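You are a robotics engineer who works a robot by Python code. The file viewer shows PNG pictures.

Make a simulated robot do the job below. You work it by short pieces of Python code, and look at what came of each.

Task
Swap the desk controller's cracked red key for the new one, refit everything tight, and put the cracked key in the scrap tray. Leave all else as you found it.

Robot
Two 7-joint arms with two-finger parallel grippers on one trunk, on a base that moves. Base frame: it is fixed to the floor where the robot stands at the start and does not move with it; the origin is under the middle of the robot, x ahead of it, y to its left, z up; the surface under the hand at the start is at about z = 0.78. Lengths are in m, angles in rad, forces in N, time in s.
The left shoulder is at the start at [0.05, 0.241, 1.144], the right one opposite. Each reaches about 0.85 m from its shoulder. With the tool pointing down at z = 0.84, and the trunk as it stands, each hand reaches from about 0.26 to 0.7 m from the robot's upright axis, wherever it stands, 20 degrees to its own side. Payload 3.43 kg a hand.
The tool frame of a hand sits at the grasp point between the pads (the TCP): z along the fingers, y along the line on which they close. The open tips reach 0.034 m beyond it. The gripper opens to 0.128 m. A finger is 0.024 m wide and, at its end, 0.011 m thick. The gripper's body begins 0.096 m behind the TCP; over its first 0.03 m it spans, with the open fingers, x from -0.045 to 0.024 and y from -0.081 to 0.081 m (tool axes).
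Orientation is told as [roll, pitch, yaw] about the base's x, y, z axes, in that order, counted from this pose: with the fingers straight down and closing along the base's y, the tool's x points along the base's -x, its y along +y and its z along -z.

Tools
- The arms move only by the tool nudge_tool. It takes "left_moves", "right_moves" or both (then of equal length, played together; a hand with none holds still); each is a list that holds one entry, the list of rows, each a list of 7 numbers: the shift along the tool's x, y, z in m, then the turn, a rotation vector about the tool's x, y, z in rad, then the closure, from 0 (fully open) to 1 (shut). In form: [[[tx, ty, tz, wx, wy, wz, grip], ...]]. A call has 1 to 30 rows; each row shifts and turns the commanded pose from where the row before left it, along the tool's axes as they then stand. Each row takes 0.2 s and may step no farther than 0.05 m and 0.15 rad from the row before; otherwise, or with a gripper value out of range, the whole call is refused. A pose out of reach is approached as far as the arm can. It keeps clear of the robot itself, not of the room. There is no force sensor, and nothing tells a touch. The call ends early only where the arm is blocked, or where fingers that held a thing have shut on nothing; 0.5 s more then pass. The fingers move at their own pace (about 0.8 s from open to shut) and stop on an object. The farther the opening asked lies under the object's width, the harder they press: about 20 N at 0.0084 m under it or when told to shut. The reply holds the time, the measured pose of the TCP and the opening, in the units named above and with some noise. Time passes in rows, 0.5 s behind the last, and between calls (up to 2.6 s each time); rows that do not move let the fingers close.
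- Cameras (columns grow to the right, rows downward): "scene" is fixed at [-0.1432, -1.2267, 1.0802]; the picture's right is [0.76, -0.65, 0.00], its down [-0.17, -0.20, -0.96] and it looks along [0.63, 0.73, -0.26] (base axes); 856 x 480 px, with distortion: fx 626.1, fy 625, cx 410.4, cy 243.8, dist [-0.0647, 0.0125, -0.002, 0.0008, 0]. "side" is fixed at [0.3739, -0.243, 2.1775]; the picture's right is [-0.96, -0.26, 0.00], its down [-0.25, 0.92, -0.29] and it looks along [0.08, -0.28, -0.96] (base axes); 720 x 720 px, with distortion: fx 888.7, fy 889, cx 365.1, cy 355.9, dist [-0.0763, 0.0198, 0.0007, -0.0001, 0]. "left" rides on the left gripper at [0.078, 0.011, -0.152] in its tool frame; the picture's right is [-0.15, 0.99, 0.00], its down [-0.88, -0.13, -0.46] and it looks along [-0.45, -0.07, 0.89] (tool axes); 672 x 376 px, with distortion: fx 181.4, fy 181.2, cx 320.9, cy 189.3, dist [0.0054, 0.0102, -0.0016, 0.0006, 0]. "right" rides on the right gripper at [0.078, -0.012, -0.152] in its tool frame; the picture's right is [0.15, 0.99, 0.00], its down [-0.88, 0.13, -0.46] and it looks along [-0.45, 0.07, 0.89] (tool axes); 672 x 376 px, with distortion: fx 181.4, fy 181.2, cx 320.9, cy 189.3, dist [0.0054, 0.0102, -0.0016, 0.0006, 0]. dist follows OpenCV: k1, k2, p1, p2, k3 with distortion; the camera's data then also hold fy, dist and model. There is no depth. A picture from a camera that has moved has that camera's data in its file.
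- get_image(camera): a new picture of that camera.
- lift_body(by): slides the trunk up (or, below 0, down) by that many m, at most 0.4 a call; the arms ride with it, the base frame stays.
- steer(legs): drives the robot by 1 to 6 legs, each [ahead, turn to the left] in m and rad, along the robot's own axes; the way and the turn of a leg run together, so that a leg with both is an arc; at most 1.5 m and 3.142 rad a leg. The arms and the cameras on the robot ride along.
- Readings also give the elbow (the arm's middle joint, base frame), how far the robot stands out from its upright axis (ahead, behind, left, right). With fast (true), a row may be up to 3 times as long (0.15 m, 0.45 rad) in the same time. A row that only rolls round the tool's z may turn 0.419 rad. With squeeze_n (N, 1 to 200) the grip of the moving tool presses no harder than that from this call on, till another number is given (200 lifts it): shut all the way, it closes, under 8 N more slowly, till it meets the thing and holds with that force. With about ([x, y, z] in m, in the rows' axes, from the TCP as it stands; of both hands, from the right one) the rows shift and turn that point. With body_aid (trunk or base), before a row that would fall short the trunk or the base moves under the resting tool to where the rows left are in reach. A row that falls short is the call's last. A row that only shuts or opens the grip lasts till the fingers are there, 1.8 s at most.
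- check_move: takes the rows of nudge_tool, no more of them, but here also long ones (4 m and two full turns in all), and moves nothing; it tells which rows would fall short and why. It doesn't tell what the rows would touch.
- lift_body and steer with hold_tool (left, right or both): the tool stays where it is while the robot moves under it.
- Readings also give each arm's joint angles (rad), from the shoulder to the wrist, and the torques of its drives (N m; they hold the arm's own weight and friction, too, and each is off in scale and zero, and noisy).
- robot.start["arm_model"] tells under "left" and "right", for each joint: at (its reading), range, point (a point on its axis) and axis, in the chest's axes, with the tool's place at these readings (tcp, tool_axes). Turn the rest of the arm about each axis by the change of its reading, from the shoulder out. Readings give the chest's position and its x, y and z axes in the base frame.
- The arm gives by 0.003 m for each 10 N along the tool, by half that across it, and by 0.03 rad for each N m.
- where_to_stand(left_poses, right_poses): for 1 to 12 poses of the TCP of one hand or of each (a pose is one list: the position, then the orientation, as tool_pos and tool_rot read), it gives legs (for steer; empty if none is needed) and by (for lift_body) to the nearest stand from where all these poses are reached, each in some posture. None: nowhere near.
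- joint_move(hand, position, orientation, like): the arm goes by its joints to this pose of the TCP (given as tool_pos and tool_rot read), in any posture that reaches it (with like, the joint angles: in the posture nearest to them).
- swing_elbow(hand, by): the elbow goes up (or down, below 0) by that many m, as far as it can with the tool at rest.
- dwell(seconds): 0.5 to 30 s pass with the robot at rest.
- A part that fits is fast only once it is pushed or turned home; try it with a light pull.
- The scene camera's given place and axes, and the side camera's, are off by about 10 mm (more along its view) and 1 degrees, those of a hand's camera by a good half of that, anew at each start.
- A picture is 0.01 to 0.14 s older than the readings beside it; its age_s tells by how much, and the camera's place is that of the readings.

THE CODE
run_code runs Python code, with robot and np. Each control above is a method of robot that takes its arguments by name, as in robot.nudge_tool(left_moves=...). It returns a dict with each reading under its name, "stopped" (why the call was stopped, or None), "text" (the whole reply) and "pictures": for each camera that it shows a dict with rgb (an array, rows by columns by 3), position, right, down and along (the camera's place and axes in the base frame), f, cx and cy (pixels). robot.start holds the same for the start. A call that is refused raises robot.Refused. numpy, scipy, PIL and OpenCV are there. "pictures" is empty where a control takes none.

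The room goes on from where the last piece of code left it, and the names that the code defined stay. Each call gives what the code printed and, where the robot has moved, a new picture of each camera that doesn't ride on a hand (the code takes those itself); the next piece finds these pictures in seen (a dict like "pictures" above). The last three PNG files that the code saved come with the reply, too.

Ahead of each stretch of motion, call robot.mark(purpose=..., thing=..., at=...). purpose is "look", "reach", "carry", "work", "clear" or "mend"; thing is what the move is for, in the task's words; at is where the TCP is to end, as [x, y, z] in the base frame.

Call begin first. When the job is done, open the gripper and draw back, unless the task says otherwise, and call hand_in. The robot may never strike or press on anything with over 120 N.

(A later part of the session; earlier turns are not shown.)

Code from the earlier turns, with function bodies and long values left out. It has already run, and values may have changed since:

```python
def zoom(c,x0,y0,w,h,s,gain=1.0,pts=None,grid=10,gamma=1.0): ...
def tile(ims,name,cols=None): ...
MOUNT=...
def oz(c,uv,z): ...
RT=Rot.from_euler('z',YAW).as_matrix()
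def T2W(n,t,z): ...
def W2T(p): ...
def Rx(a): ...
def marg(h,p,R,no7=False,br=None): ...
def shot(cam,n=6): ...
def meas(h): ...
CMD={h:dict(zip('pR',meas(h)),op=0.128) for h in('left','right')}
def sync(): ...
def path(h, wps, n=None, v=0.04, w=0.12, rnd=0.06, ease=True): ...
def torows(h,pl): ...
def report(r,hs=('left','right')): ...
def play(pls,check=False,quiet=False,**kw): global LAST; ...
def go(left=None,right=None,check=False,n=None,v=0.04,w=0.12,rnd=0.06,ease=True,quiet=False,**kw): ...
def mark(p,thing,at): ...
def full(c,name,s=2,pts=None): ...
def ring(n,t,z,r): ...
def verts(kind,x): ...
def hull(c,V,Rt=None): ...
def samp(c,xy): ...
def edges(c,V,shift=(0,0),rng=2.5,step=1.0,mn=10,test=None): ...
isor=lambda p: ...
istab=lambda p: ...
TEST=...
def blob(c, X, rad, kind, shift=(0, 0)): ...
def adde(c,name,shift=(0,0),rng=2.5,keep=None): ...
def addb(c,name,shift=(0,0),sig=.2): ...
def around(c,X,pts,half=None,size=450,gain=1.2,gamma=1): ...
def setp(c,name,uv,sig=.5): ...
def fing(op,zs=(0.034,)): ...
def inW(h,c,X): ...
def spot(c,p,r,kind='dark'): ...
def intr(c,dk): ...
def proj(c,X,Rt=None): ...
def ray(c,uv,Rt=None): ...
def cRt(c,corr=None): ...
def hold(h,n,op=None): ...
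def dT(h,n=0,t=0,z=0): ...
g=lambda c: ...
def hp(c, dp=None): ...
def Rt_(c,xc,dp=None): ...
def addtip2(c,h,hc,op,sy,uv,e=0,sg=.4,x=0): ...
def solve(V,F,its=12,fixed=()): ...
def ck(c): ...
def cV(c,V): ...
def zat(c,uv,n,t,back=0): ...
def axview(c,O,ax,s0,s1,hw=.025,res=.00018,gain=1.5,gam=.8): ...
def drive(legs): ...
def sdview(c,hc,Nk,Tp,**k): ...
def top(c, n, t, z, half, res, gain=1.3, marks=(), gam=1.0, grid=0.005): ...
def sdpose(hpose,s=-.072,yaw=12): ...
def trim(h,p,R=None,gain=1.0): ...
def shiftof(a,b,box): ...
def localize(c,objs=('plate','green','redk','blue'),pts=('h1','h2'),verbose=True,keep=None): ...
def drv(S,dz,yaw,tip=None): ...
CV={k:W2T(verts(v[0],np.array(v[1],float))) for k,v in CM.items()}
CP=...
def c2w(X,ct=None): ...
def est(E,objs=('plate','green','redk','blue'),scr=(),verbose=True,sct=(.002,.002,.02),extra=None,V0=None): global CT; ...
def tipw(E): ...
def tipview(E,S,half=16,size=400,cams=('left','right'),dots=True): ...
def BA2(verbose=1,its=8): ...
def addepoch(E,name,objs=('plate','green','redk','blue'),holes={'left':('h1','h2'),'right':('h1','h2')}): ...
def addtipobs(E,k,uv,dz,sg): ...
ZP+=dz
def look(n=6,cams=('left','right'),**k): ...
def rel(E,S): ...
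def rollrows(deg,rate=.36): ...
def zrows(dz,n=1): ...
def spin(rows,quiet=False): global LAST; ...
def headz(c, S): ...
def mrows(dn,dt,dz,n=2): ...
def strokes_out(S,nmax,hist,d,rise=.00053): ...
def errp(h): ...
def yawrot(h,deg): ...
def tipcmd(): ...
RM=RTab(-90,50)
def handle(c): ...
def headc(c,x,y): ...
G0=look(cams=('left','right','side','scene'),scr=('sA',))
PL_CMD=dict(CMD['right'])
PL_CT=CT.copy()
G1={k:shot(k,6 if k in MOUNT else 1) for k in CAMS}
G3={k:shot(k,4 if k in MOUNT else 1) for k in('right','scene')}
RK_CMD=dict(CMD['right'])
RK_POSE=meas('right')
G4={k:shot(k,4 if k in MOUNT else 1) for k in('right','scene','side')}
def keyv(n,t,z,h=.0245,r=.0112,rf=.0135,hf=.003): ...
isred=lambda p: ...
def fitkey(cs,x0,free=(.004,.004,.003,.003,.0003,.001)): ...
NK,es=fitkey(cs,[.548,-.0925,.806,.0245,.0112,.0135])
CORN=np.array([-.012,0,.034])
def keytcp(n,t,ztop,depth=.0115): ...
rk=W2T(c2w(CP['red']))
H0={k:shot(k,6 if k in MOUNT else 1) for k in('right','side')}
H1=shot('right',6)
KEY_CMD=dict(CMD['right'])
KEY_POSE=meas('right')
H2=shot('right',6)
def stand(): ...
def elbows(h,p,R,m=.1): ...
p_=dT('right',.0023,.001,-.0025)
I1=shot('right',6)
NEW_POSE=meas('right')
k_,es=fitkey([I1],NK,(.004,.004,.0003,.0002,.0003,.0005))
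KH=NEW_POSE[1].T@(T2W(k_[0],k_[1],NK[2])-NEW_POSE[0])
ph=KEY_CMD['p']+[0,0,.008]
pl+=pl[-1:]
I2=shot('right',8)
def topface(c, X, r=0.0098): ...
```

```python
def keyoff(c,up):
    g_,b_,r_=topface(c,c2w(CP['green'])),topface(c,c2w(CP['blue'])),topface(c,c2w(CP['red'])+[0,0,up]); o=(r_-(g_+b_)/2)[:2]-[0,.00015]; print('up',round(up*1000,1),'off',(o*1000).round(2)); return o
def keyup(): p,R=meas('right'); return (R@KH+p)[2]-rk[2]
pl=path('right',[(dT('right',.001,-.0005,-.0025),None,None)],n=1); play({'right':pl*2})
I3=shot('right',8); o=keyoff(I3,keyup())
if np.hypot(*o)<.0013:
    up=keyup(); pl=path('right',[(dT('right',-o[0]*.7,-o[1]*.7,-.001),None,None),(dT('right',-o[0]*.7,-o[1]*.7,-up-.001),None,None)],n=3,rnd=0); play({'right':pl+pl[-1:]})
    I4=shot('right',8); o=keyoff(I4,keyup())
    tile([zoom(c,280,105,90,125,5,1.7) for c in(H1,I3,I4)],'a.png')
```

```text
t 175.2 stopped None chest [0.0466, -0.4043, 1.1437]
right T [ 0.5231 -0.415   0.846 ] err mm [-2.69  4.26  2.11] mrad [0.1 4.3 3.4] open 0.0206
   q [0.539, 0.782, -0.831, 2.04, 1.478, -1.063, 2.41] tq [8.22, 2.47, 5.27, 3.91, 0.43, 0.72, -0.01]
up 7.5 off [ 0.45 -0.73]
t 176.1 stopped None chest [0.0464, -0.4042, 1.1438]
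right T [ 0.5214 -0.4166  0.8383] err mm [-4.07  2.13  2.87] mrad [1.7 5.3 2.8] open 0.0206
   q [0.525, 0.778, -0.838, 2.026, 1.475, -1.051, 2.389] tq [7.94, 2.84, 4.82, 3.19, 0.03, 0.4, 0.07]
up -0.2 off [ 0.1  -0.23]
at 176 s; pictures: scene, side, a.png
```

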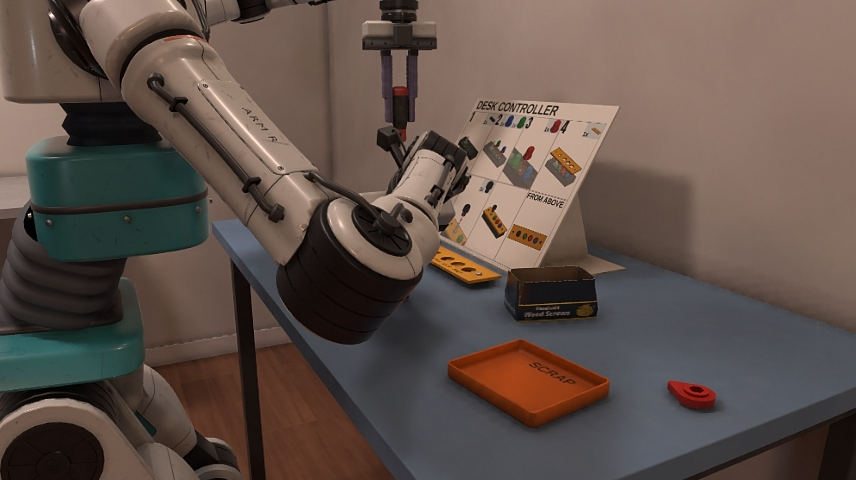

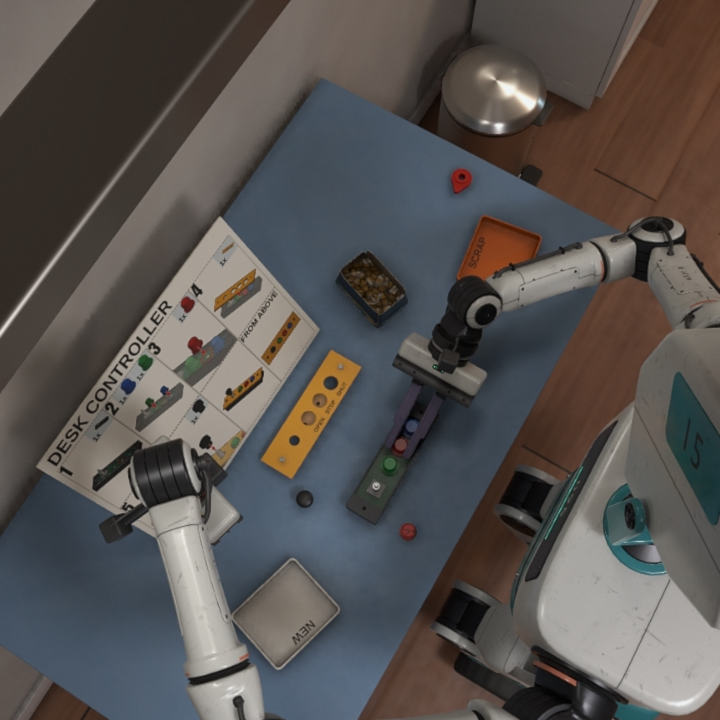

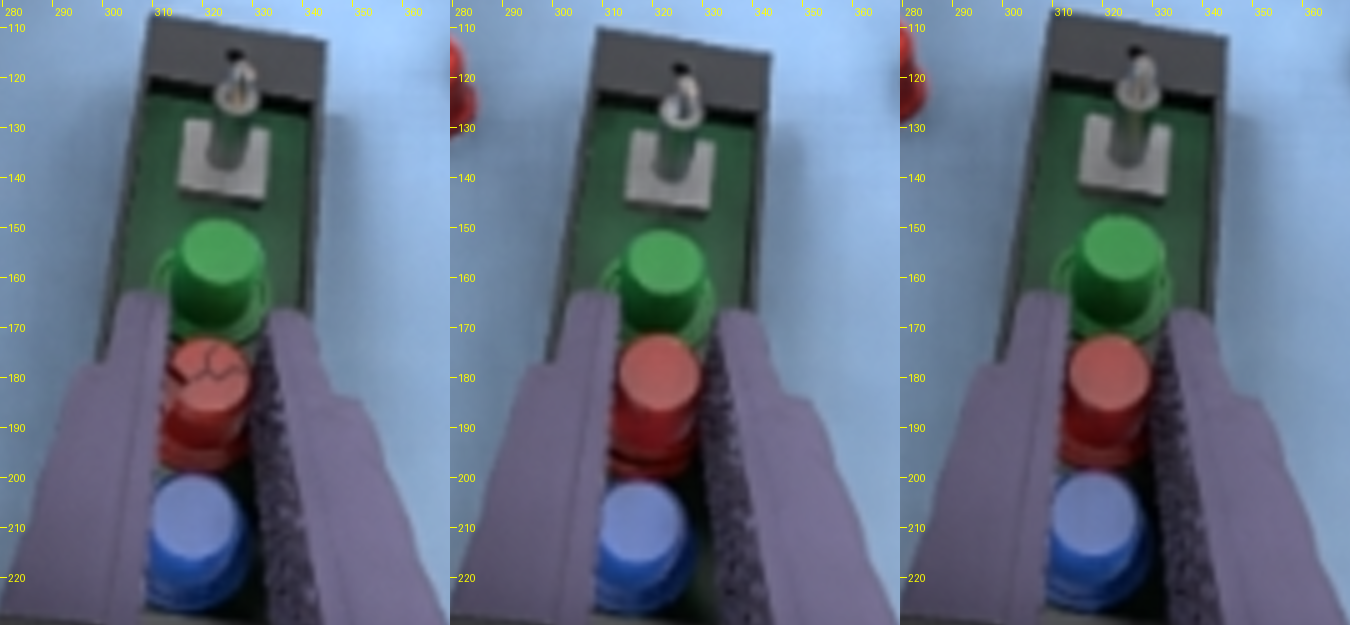

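```python
mark('work','new red key',meas('right')[0])
go(right=[(dT('right',z=-.002),None,None)],n=2); print(keyup())
mark('clear','new red key',RK_POSE[0])
p_=dT('right',z=.0026)
play({'right':[(p_,CMD['right']['R'],.010),(p_,CMD['right']['R'],.036)]})
I5=shot('right',8); keyoff(I5,0)
tile([zoom(c,280,105,90,125,6,1.7) for c in(H0['right'],I5)],'a.png')
```

```text
t 176.7 stopped None chest [0.0462, -0.4043, 1.1439]
right T [ 0.5222 -0.416   0.8386] err mm [-3.23  2.79  5.19] mrad [3.  2.9 3.5] open 0.0206
   q [0.524, 0.778, -0.836, 2.026, 1.475, -1.049, 2.388] tq [6.1, 4.09, 3.56, 2.03, -0.23, 0.11, -0.05]
0.00013782448861854313
t 177.5 stopped None chest [0.0466, -0.4042, 1.1437]
right T [ 0.5224 -0.4157  0.837 ] err mm [-3.04  3.04  1.  ] mrad [3.3 4.1 3.3] open 0.0357
   q [0.522, 0.78, -0.836, 2.025, 1.475, -1.047, 2.384] tq [8.87, 2.32, 5.1, 3.83, 0.41, 0.58, 0.07]
up 0 off [ 0.27 -0.73]
at 178 s; pictures: scene, side, a.png
```

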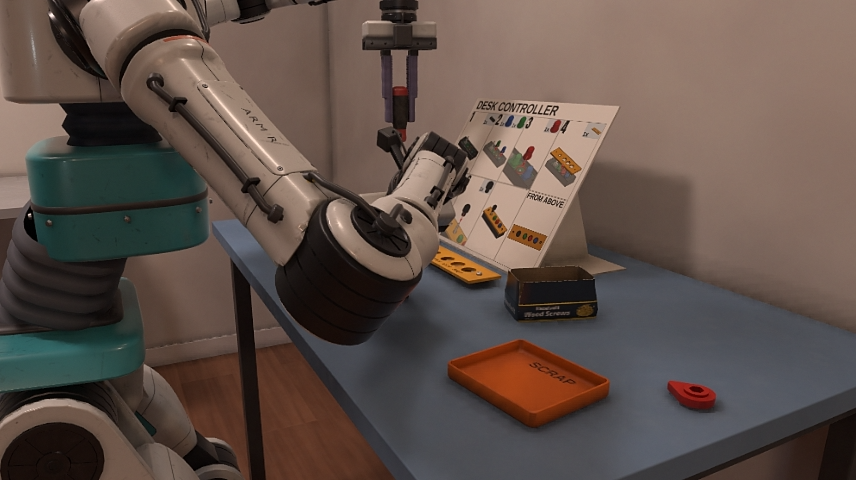

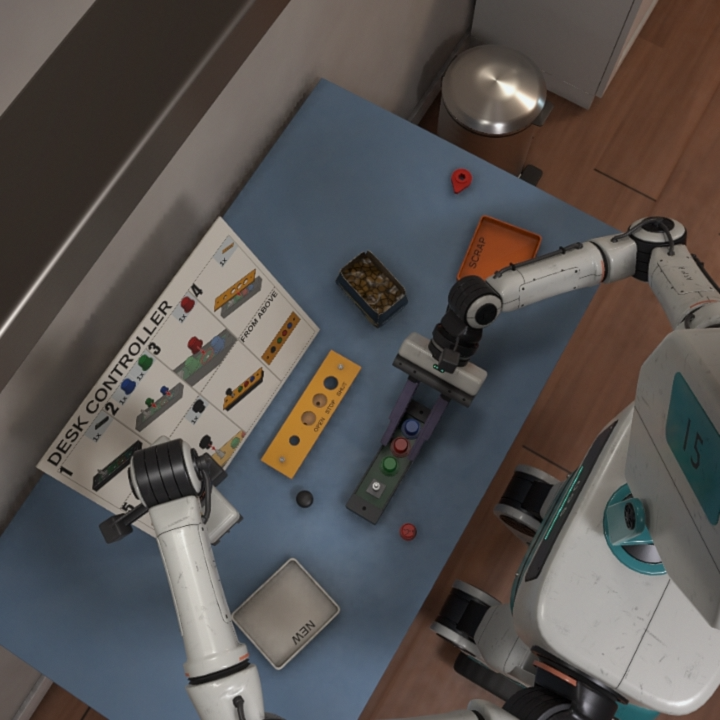

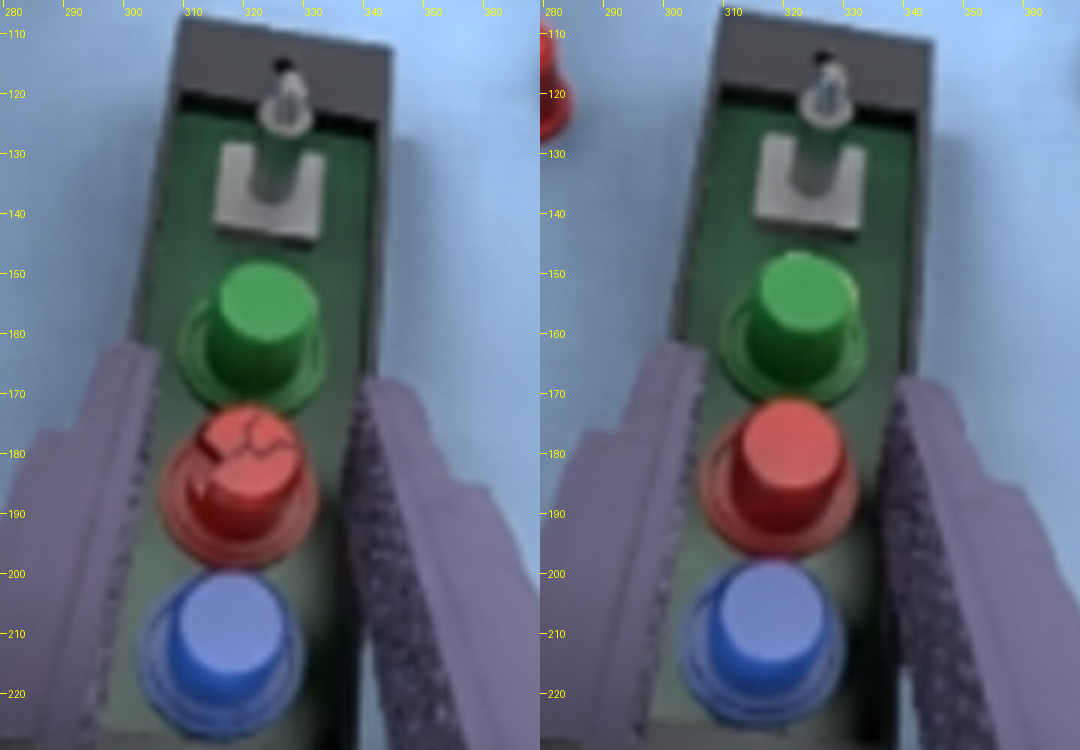

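```python
mark('reach','plate',RK_POSE[0])
pr_=RK_CMD['p']+T2W(-.0005,-.0008,.001)
pl=path('right',[(dT('right',0,-.003,.03),None,.04),(pr_+T2W(-.05,-.005,.052),None,.07),(pr_+T2W(0,0,.03),None,.074),(pr_,None,.072)],v=.02,rnd=.04); play({'right':pl+pl[-1:]})
J0={k:shot(k,8 if k in MOUNT else 2) for k in('right','side','scene')}
def fitplate(cs,x0):
    # x0 = n,t,yaw,dz
    V={'k':np.array(x0,float)}
    for rep in range(2):
        F=[(['k'],lambda V:(V['k']-x0)/[.004,.004,.03,.0005],1,99,None)]
        for c in cs:
            e=edges(c,c2w(CV['plate']+[0,0,V['k'][3]],V['k']),rng=3 if rep==0 else 1.5,test=TEST['plate'])
            def f(V,c=c,e=e):
                eq=hull(c,c2w(CV['plate']+[0,0,V['k'][3]],V['k']))[1]; d=(e@eq[:,:2].T+eq[:,2]).max(1); return (d-.7*np.clip(d,-1,1).mean())/.25
            F.append((['k'],f,12/len(e),1.5,None))
        solve(V,F,6)
    return V['k']
for c,x0 in((G0['right'],np.r_[PL_CT,0]),(G3['right'],[.672,-.373,0,-.0155]),(J0['right'],[.672,-.373,0,-.0155])):
    c['dp']=np.zeros(6); x=fitplate([c],x0); R,t=hp(c); y=W2T(R[:,1]); print(x,'hand',W2T(t),'hand-plate',(W2T(t)-[x[0],x[1],ZP+x[3]])*1000,'yaw diff',np.arctan2(y[1],y[0])-x[2])
```

```text
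t 180.5 stopped None chest [0.0466, -0.4043, 1.1438]
right T [ 0.6711 -0.3872  0.8155] err mm [-3.59  4.93  1.23] mrad [2.8 4.  4.4] open 0.0736
   q [0.794, 0.419, -0.848, 1.328, 1.559, -1.182, 2.066] tq [12.78, 0.34, 5.1, 4.6, 0.6, 0.49, 0.08]
[ 0.5226 -0.3737 -0.0059 -0.    ] hand [ 0.5227 -0.3889  0.8301] hand-plate [  0.1368 -15.1928  20.9339] yaw diff 0.004998058992426776
[ 0.6717 -0.3734 -0.0065 -0.0155] hand [ 0.6717 -0.3893  0.8155] hand-plate [ -0.0114 -15.9668  21.8204] yaw diff 0.004356640837555345
[ 0.6711 -0.3732 -0.0054 -0.0155] hand [ 0.6711 -0.3872  0.8155] hand-plate [  0.0351 -14.0604  21.8394] yaw diff 0.00638235674651127
at 181 s; pictures: scene, side
```

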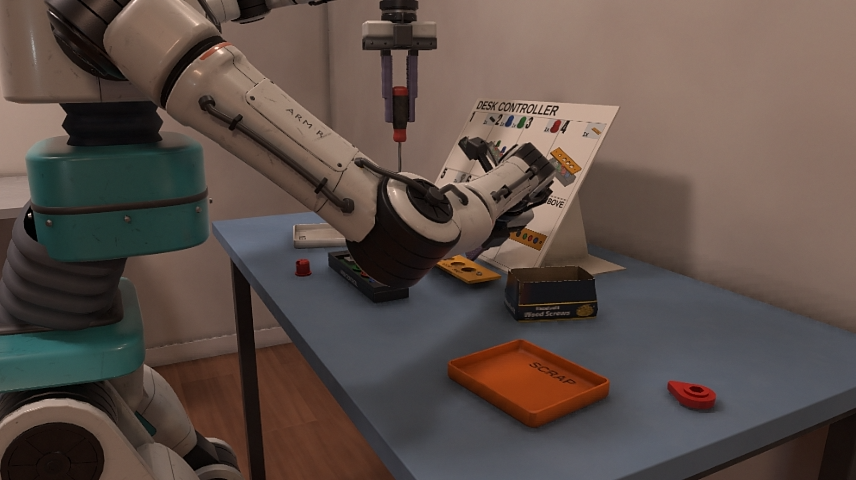

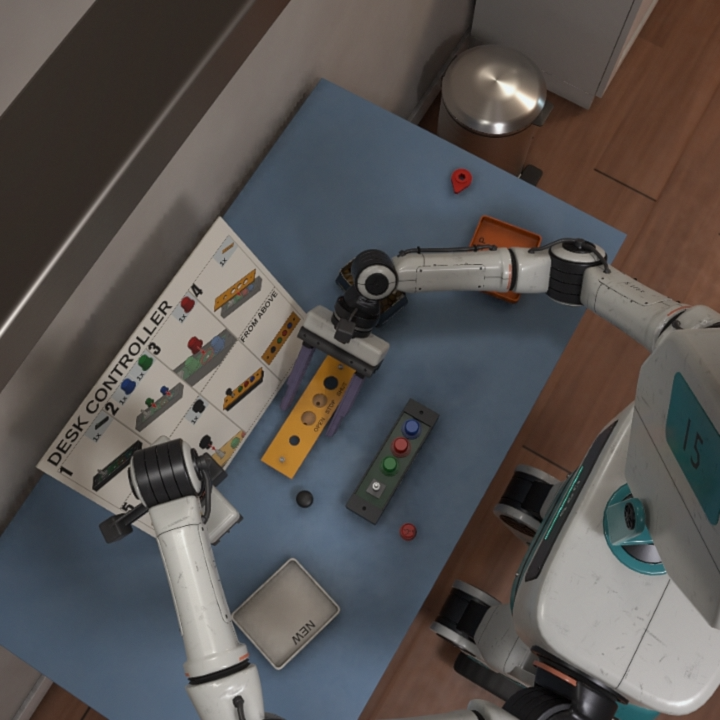

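```python
def baseholes(c): return np.array([W2T(oz(c,blob(c,c2w(CP[n]),.003,'dark'),ZP-.003))[:2] for n in('bA','bB')]).ravel()
for c in(G4['right'],J0['right'],G4['side'],J0['side']): print(c['cam'],baseholes(c))
p_=dT('right',0,-.0005,-.0005)
play({'right':[(p_,CMD['right']['R'],.072),(p_,CMD['right']['R'],.045)]})
mark('carry','plate',T2W(.5227,-.3889,.8301))
ph=PL_CMD['p']+T2W(.0005,0,.027)
pl=path('right',[(dT('right',0,0,.025),None,None),(ph+T2W(.07,0,.024),None,None),(ph+[0,0,.02],None,None),(ph,None,None)],v=.015,rnd=.03); play({'right':pl+pl[-1:]})
J1={k:shot(k,8 if k in MOUNT else 2) for k in('right','side')}
def platestate(J):
    c=J['right']; R,t=hp(c); dz=t[2]-.8301; x=fitplate([c],np.r_[W2T(t)[:2]+[0,.015],-.005,dz]); xs=fitplate([J['side']],x) if 'side' in J else None
    print('plate',x,'side',xs); return x
print('ref',fitplate([G0['right']],np.r_[PL_CT,0]),fitplate([G0['side']],np.r_[PL_CT,0]))
x=platestate(J1)
tile([zoom(J1['right'],275,100,100,140,5,1.5),zoom(J1['side'],330,385,110,140,4.5,1.4)],'a.png')
```

```text
right [ 0.5239 -0.2857  0.5231 -0.4603]
right [ 0.5223 -0.2866  0.5212 -0.4612]
side [ 0.5218 -0.2853  0.5214 -0.4612]
side [ 0.5218 -0.2853  0.5214 -0.4613]
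t 181.4 stopped None chest [0.0466, -0.4043, 1.1438]
right T [ 0.6715 -0.3887  0.8146] err mm [-3.2   3.91  0.84] mrad [2.6 2.2 2.7] open 0.0574
   q [0.792, 0.421, -0.846, 1.33, 1.559, -1.182, 2.066] tq [13.01, 0.4, 5.02, 4.39, 0.64, 0.3, 0.06]
t 185.1 stopped None chest [0.0466, -0.4043, 1.1443]
right T [ 0.5213 -0.3894  0.8561] err mm [-4.44  1.95  0.07] mrad [1.7 2.9 3.7] open 0.0574
   q [0.579, 0.71, -0.86, 2.046, 1.412, -1.08, 2.498] tq [9.44, 1.58, 5.69, 4.36, 0.54, 0.66, 0.07]
ref [ 0.5226 -0.3737 -0.0059 -0.    ] [ 0.522  -0.3731 -0.003   0.    ]
plate [ 0.5212 -0.3747 -0.0066  0.026 ] side [ 0.5226 -0.3755 -0.0034  0.026 ]
at 185 s; pictures: scene, side, a.png
```

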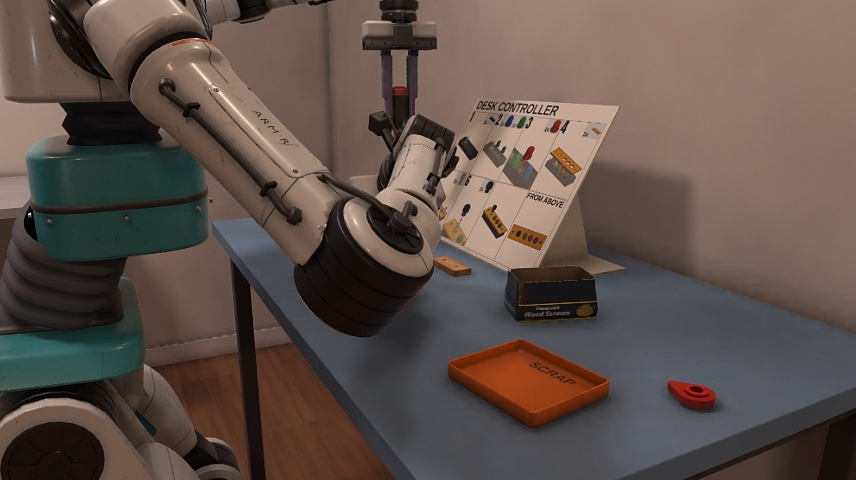

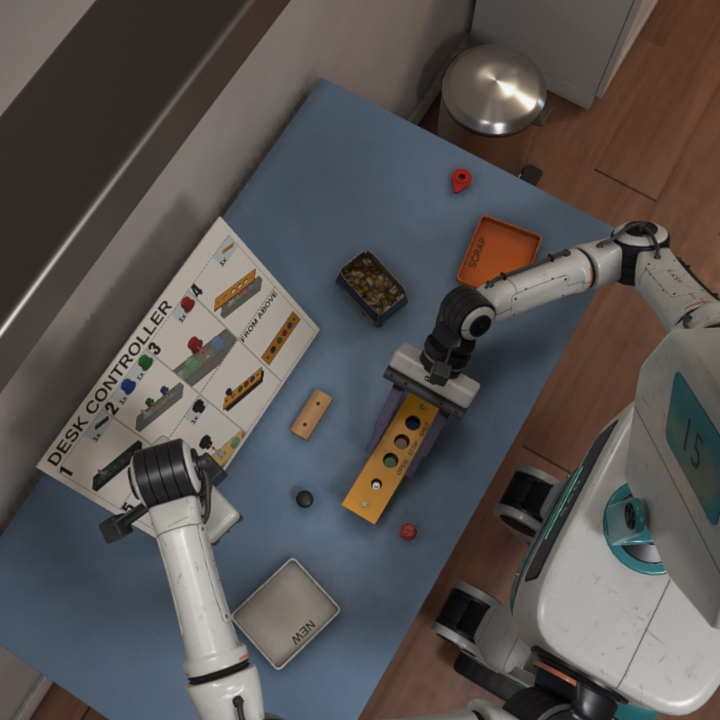

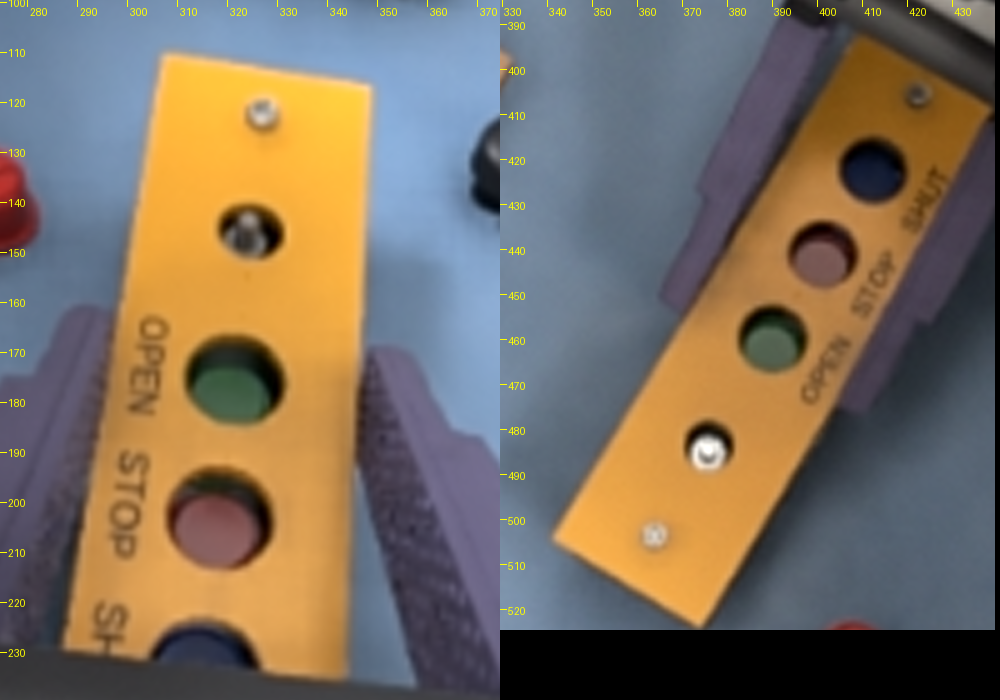

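```python
pl=path('right',[(dT('right',-.0008,.0016,-.002),None,None),(dT('right',-.0008,.0016,-.0105),None,None)],n=3,rnd=0); play({'right':pl+pl[-1:]})
J2={k:shot(k,8 if k in MOUNT else 2) for k in('right','side')}
def plateoff(J):
    x=platestate(J); c=J['right']
    ks=[topface(c,c2w(CP[n],x),.0094) for n in('green','red')]
    print(' plate - keys (right cam)',[((W2T(c2w(CP[n],x))[:2]-k[:2])*1000).round(2) for n,k in zip(('green','red'),ks)])
    c=J['side']; bh=baseholes(J0['side']).reshape(2,2)
    s=np.array([W2T(oz(c,blob(c,c2w(CP[n]+[0,0,x[3]],x),.0045,'metal'),CP[n][2]+x[3]))[:2] for n in('sA','sB')]); print(' screws - holes (side cam)',((s-bh)*1000).round(2).ravel())
    return x
print('G1'); plateoff(G1); print('J1'); plateoff(J1); print('now'); x=plateoff(J2)
tile([zoom(J['right'],290,105,65,130,5.5,1.6) for J in(G1,J2)]+[zoom(J2['side'],345,395,85,130,5.5,1.4)],'a.png')
```

```text
t 185.9 stopped None chest [0.0466, -0.4043, 1.1443]
right T [ 0.52   -0.3874  0.8462] err mm [-5.    2.35  0.62] mrad [3.9 2.9 5.2] open 0.0574
   q [0.562, 0.707, -0.869, 2.037, 1.4, -1.065, 2.48] tq [8.73, 2.15, 5.39, 4.04, 0.5, 0.78, 0.04]
G1
plate [ 0.5208 -0.3751 -0.0062  0.0113] side [ 0.5214 -0.3738 -0.003   0.0113]
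 plate - keys (right cam) [array([-0.37,  0.57]), array([-0.49,  0.83])]
 screws - holes (side cam) [-0.61 -0.41 -0.59 -1.4 ]
J1
plate [ 0.5212 -0.3747 -0.0066  0.026 ] side [ 0.5226 -0.3755 -0.0034  0.026 ]
 plate - keys (right cam) [array([-0.58, -2.13]), array([-0.45, -1.2 ])]
 screws - holes (side cam) [ 0.88 -2.2   0.62 -2.24]
now
plate [ 0.5198 -0.3723 -0.005   0.0161] side [ 0.5205 -0.3743 -0.0027  0.0161]
 plate - keys (right cam) [array([-1.18,  0.38]), array([-1.48,  1.49])]
 screws - holes (side cam) [-1.41 -0.98 -1.08 -1.71]
at 186 s; pictures: scene, side, a.png
```

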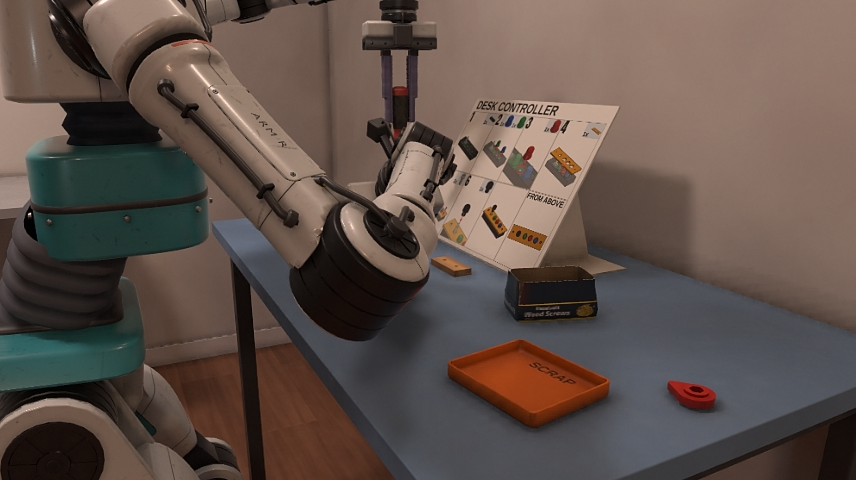

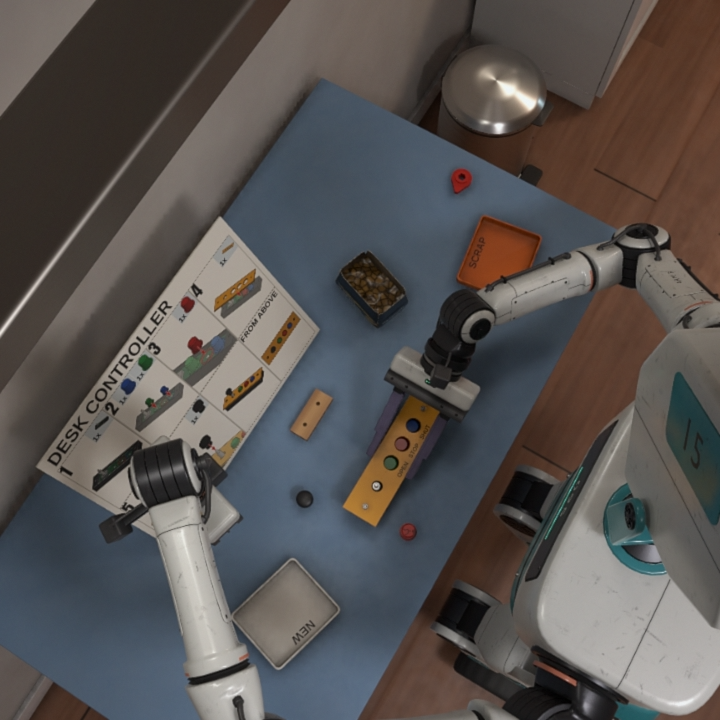

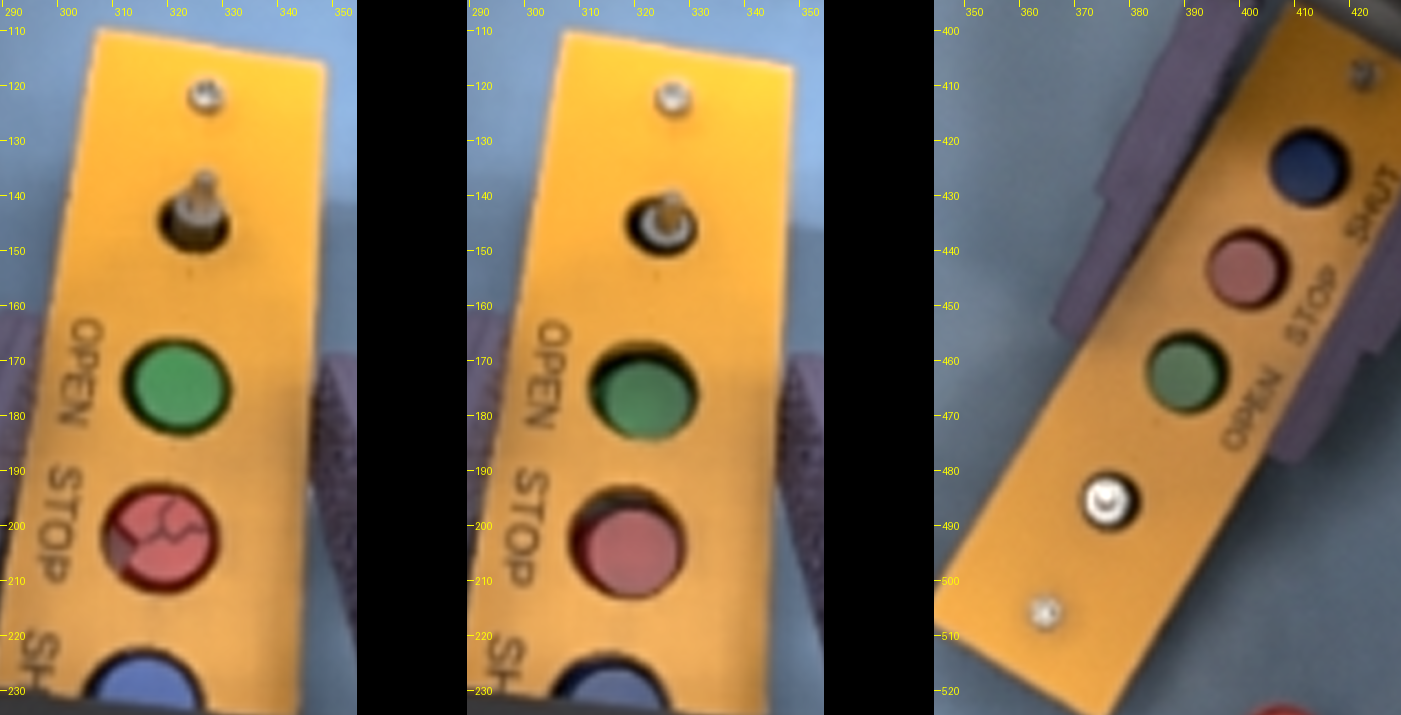

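```python
pl=path('right',[(dT('right',.0009,.0002,-.002),None,None),(dT('right',.0009,.0002,-.0075),None,None)],n=2,rnd=0); play({'right':pl+pl[-1:]})
J3={k:shot(k,8 if k in MOUNT else 2) for k in('right','side')}; x=plateoff(J3)
print('G0'); plateoff(G0)
tile([zoom(J['right'],290,105,65,130,5.5,1.6) for J in(G0,J3)]+[zoom(J3['side'],345,395,85,130,5.5,1.4)],'a.png')
```

```text
t 186.6 stopped None chest [0.0466, -0.4043, 1.1443]
right T [ 0.5238 -0.3875  0.8391] err mm [-2.02  2.06  1.03] mrad [2.5 2.6 3.1] open 0.0574
   q [0.555, 0.698, -0.876, 2.012, 1.398, -1.056, 2.461] tq [8.67, 1.44, 5.38, 4.52, 0.38, 0.79, 0.08]
plate [ 0.5237 -0.3727 -0.0069  0.009 ] side [ 0.5237 -0.3734 -0.003   0.009 ]
 plate - keys (right cam) [array([ 0.3 , -1.24]), array([ 0.56, -0.81])]
 screws - holes (side cam) [ 1.91 -0.04  1.65 -1.12]
G0
plate [ 0.5226 -0.3737 -0.0061 -0.    ] side [ 0.522  -0.3732 -0.0031 -0.    ]
 plate - keys (right cam) [array([-0.01,  0.07]), array([ 0.03, -0.61])]
 screws - holes (side cam) [ 0.3  -0.02  0.41 -1.81]
at 187 s; pictures: scene, side, a.png
```

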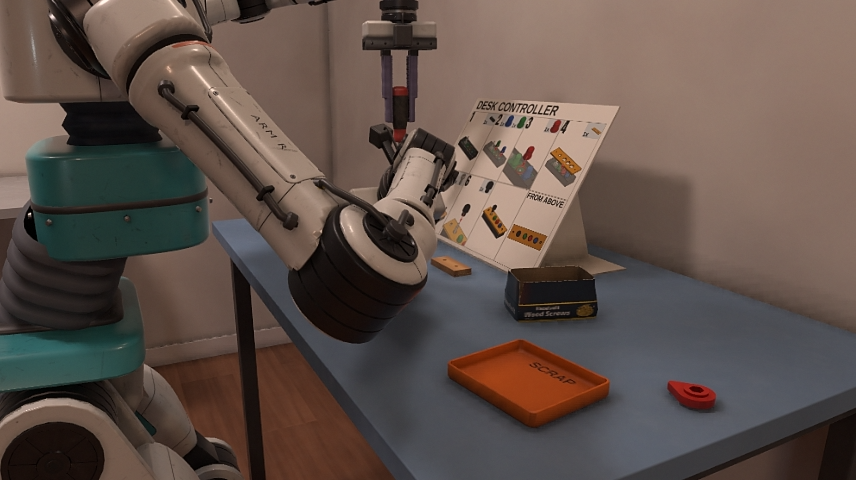

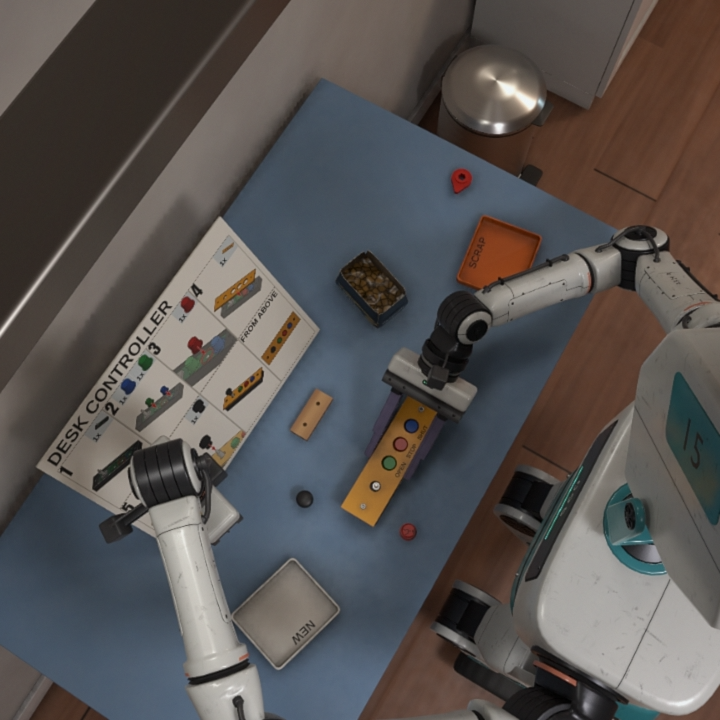

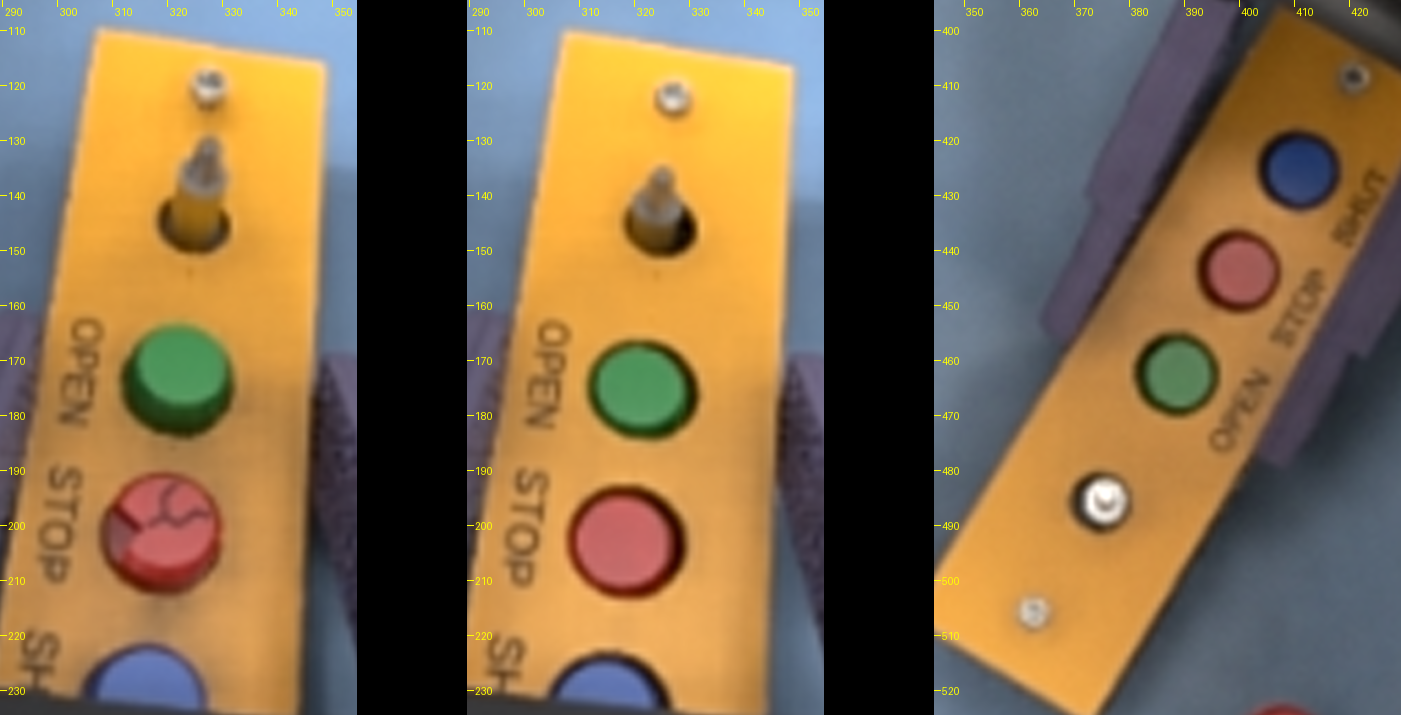

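```python
pl=path('right',[(dT('right',-.0005,.0002,-.001),None,None),(dT('right',-.0005,.0002,-.005),None,None)],n=3,rnd=0); play({'right':pl+pl[-1:]})
J4={k:shot(k,8 if k in MOUNT else 2) for k in('right','side')}; x=plateoff(J4)
print([headc(J['right'],327,121) for J in(G0,J2,J3,J4)])
tile([zoom(J['right'],290,105,65,130,5.5,1.6) for J in(J3,J4)]+[zoom(J4['side'],345,395,85,130,5.5,1.4)],'a.png')
```

```text
t 187.5 stopped None chest [0.0466, -0.4043, 1.1443]
right T [ 0.5224 -0.3859  0.8363] err mm [-2.93  3.4   3.2 ] mrad [1.9 1.9 5.4] open 0.0574
   q [0.548, 0.696, -0.88, 2.007, 1.393, -1.051, 2.452] tq [8.85, 1.33, 5.34, 4.38, 0.46, 0.71, 0.07]
plate [ 0.5223 -0.3712 -0.0044  0.0061] side [ 0.5231 -0.3729 -0.0034  0.0062]
 plate - keys (right cam) [array([ 0.22, -0.27]), array([ 0.47, -0.41])]
 screws - holes (side cam) [ 0.71  0.35  0.81 -1.09]
[array([327.35, 120.11]), array([327.23, 121.83]), array([327.22, 121.96]), array([326.96, 121.98])]
at 188 s; pictures: scene, side, a.png
```

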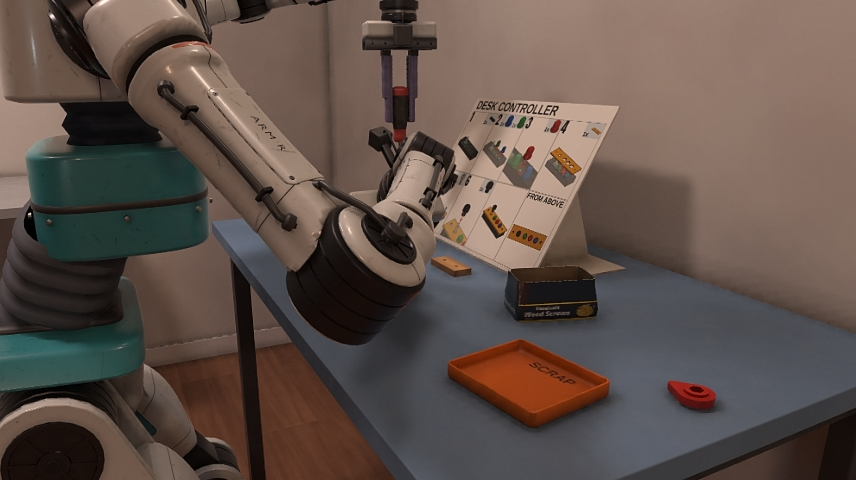

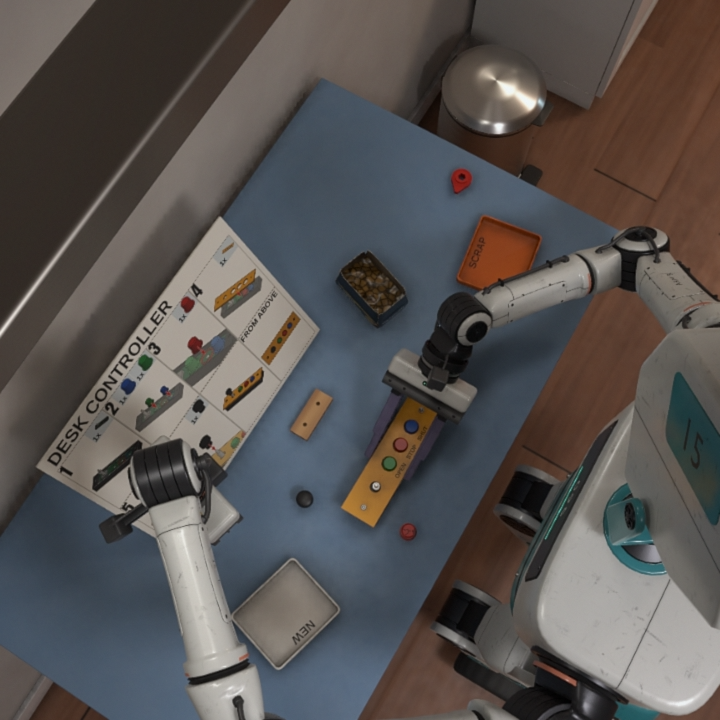

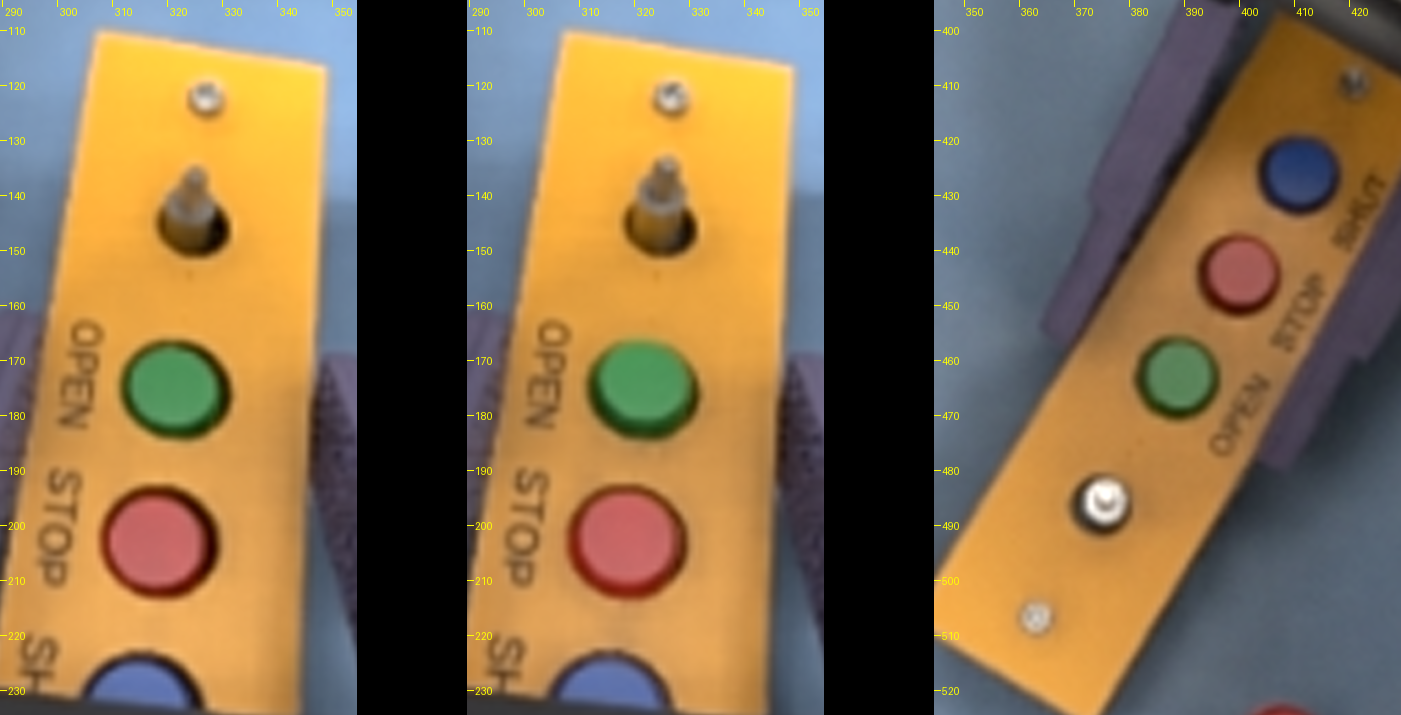

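```python
pl=path('right',[(dT('right',-.0006,0,-.0005),None,None),(dT('right',-.0006,0,-.002),None,None)],n=2,rnd=0); play({'right':pl+pl[-1:]})
J5={k:shot(k,8 if k in MOUNT else 2) for k in('right','side')}; x=plateoff(J5)
print([headc(J['right'],327,121) for J in(J4,J5)])
tile([zoom(J['right'],290,105,65,130,5.5,1.6) for J in(J4,J5)]+[zoom(J5['side'],345,395,85,130,5.5,1.4)],'a.png')
```

```text
t 188.2 stopped None chest [0.0466, -0.4044, 1.1443]
right T [ 0.5206 -0.3859  0.8322] err mm [-4.2   3.46  1.12] mrad [4.1 3.9 3.3] open 0.0574
   q [0.541, 0.696, -0.881, 2.009, 1.388, -1.044, 2.449] tq [9.31, 1.18, 4.91, 4.61, 0.45, 0.65, 0.07]
plate [ 0.5205 -0.371  -0.0063  0.0021] side [ 0.5218 -0.3726 -0.0028  0.0021]
 plate - keys (right cam) [array([-0.76,  1.07]), array([-1.03,  1.06])]
 screws - holes (side cam) [ 0.01 -0.   -0.37 -0.73]
[array([326.96, 121.98]), array([327.4 , 122.22])]
at 188 s; pictures: scene, side, a.png
```

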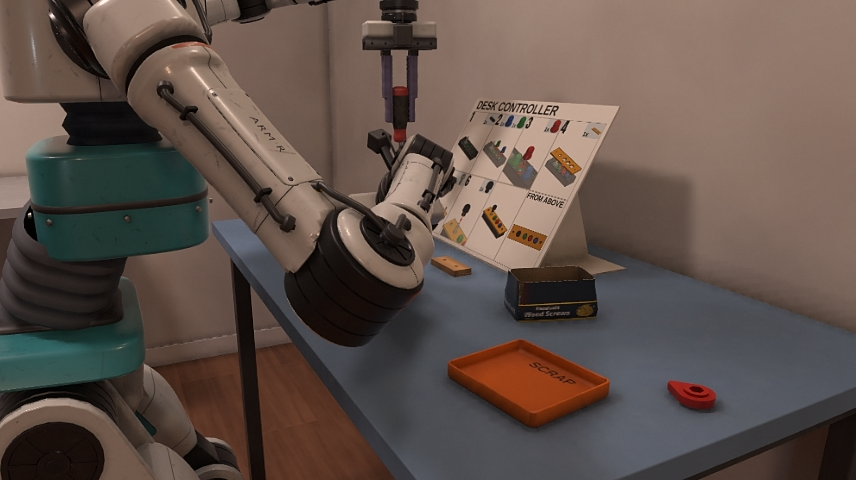

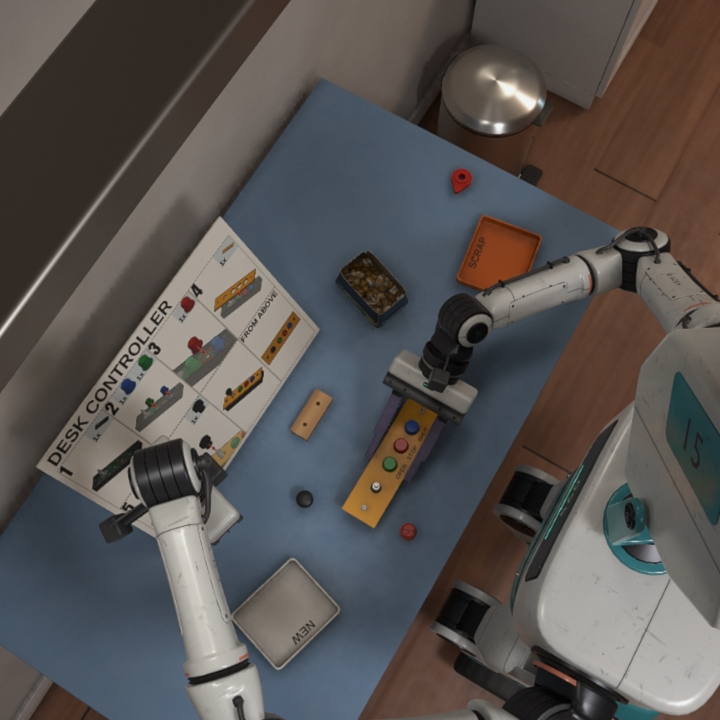

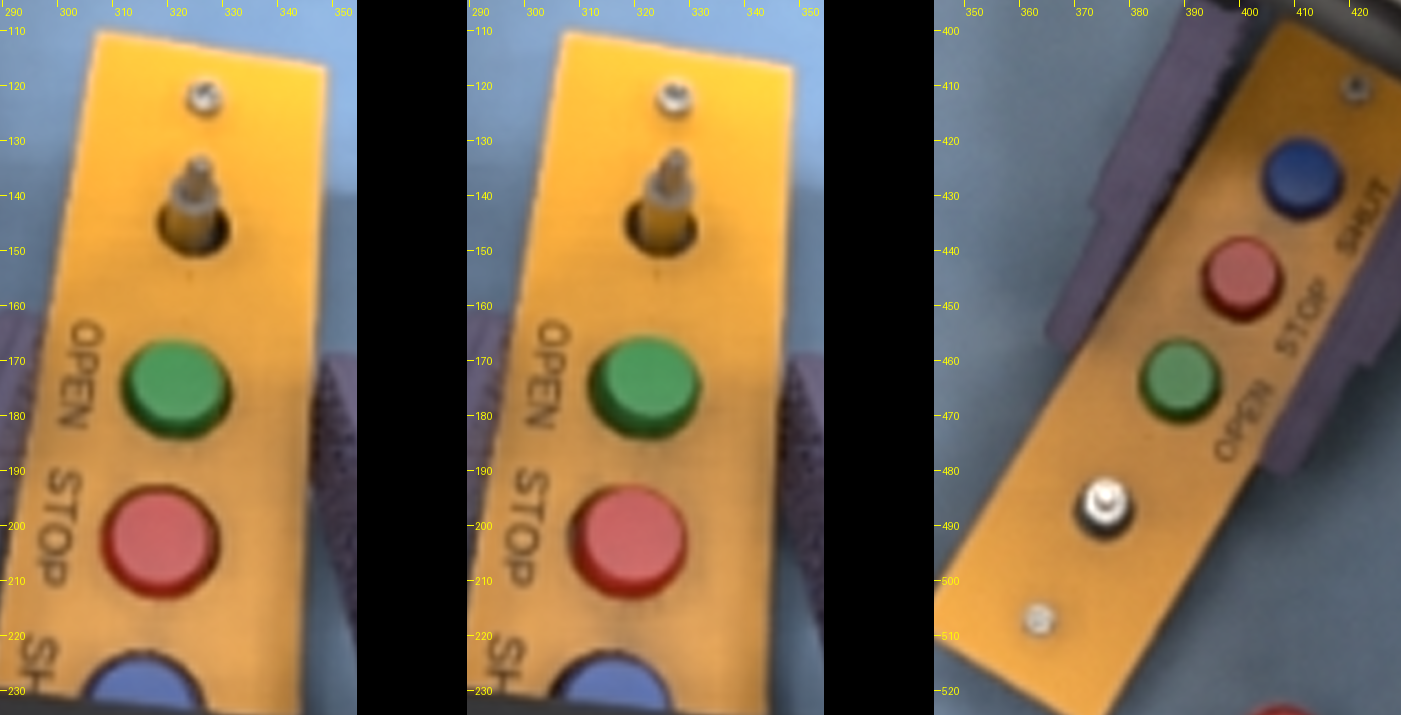

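```python
pl=path('right',[(dT('right',.0002,-.0006,-.0005),None,None),(dT('right',.0002,-.0006,-.003),None,None)],n=2,rnd=0); play({'right':pl+pl[-1:]})
J6={k:shot(k,8 if k in MOUNT else 2) for k in('right','side')}; x=plateoff(J6)
print([headc(J['right'],327,121) for J in(G0,J6)])
tile([zoom(J['right'],290,105,65,130,5.5,1.6) for J in(G0,J6)]+[zoom(J['side'],355,395,75,130,5.5,1.4) for J in(G0,J6)],'a.png')
```

```text
t 188.9 stopped None chest [0.0465, -0.4043, 1.1443]
right T [ 0.5213 -0.3871  0.8304] err mm [-3.71  2.88  2.3 ] mrad [3.4 2.  5.1] open 0.0574
   q [0.536, 0.698, -0.881, 2.002, 1.391, -1.04, 2.436] tq [8.3, 1.88, 4.87, 3.72, 0.4, 0.6, -0.04]
plate [ 0.5212 -0.3723 -0.0041  0.0003] side [ 0.5217 -0.3737 -0.0024  0.0003]
 plate - keys (right cam) [array([-0.32, -0.58]), array([-0.48, -0.43])]
 screws - holes (side cam) [ 0.18 -0.2  -0.29 -0.84]
[array([327.35, 120.11]), array([327.71, 120.07])]
at 189 s; pictures: scene, side, a.png
```

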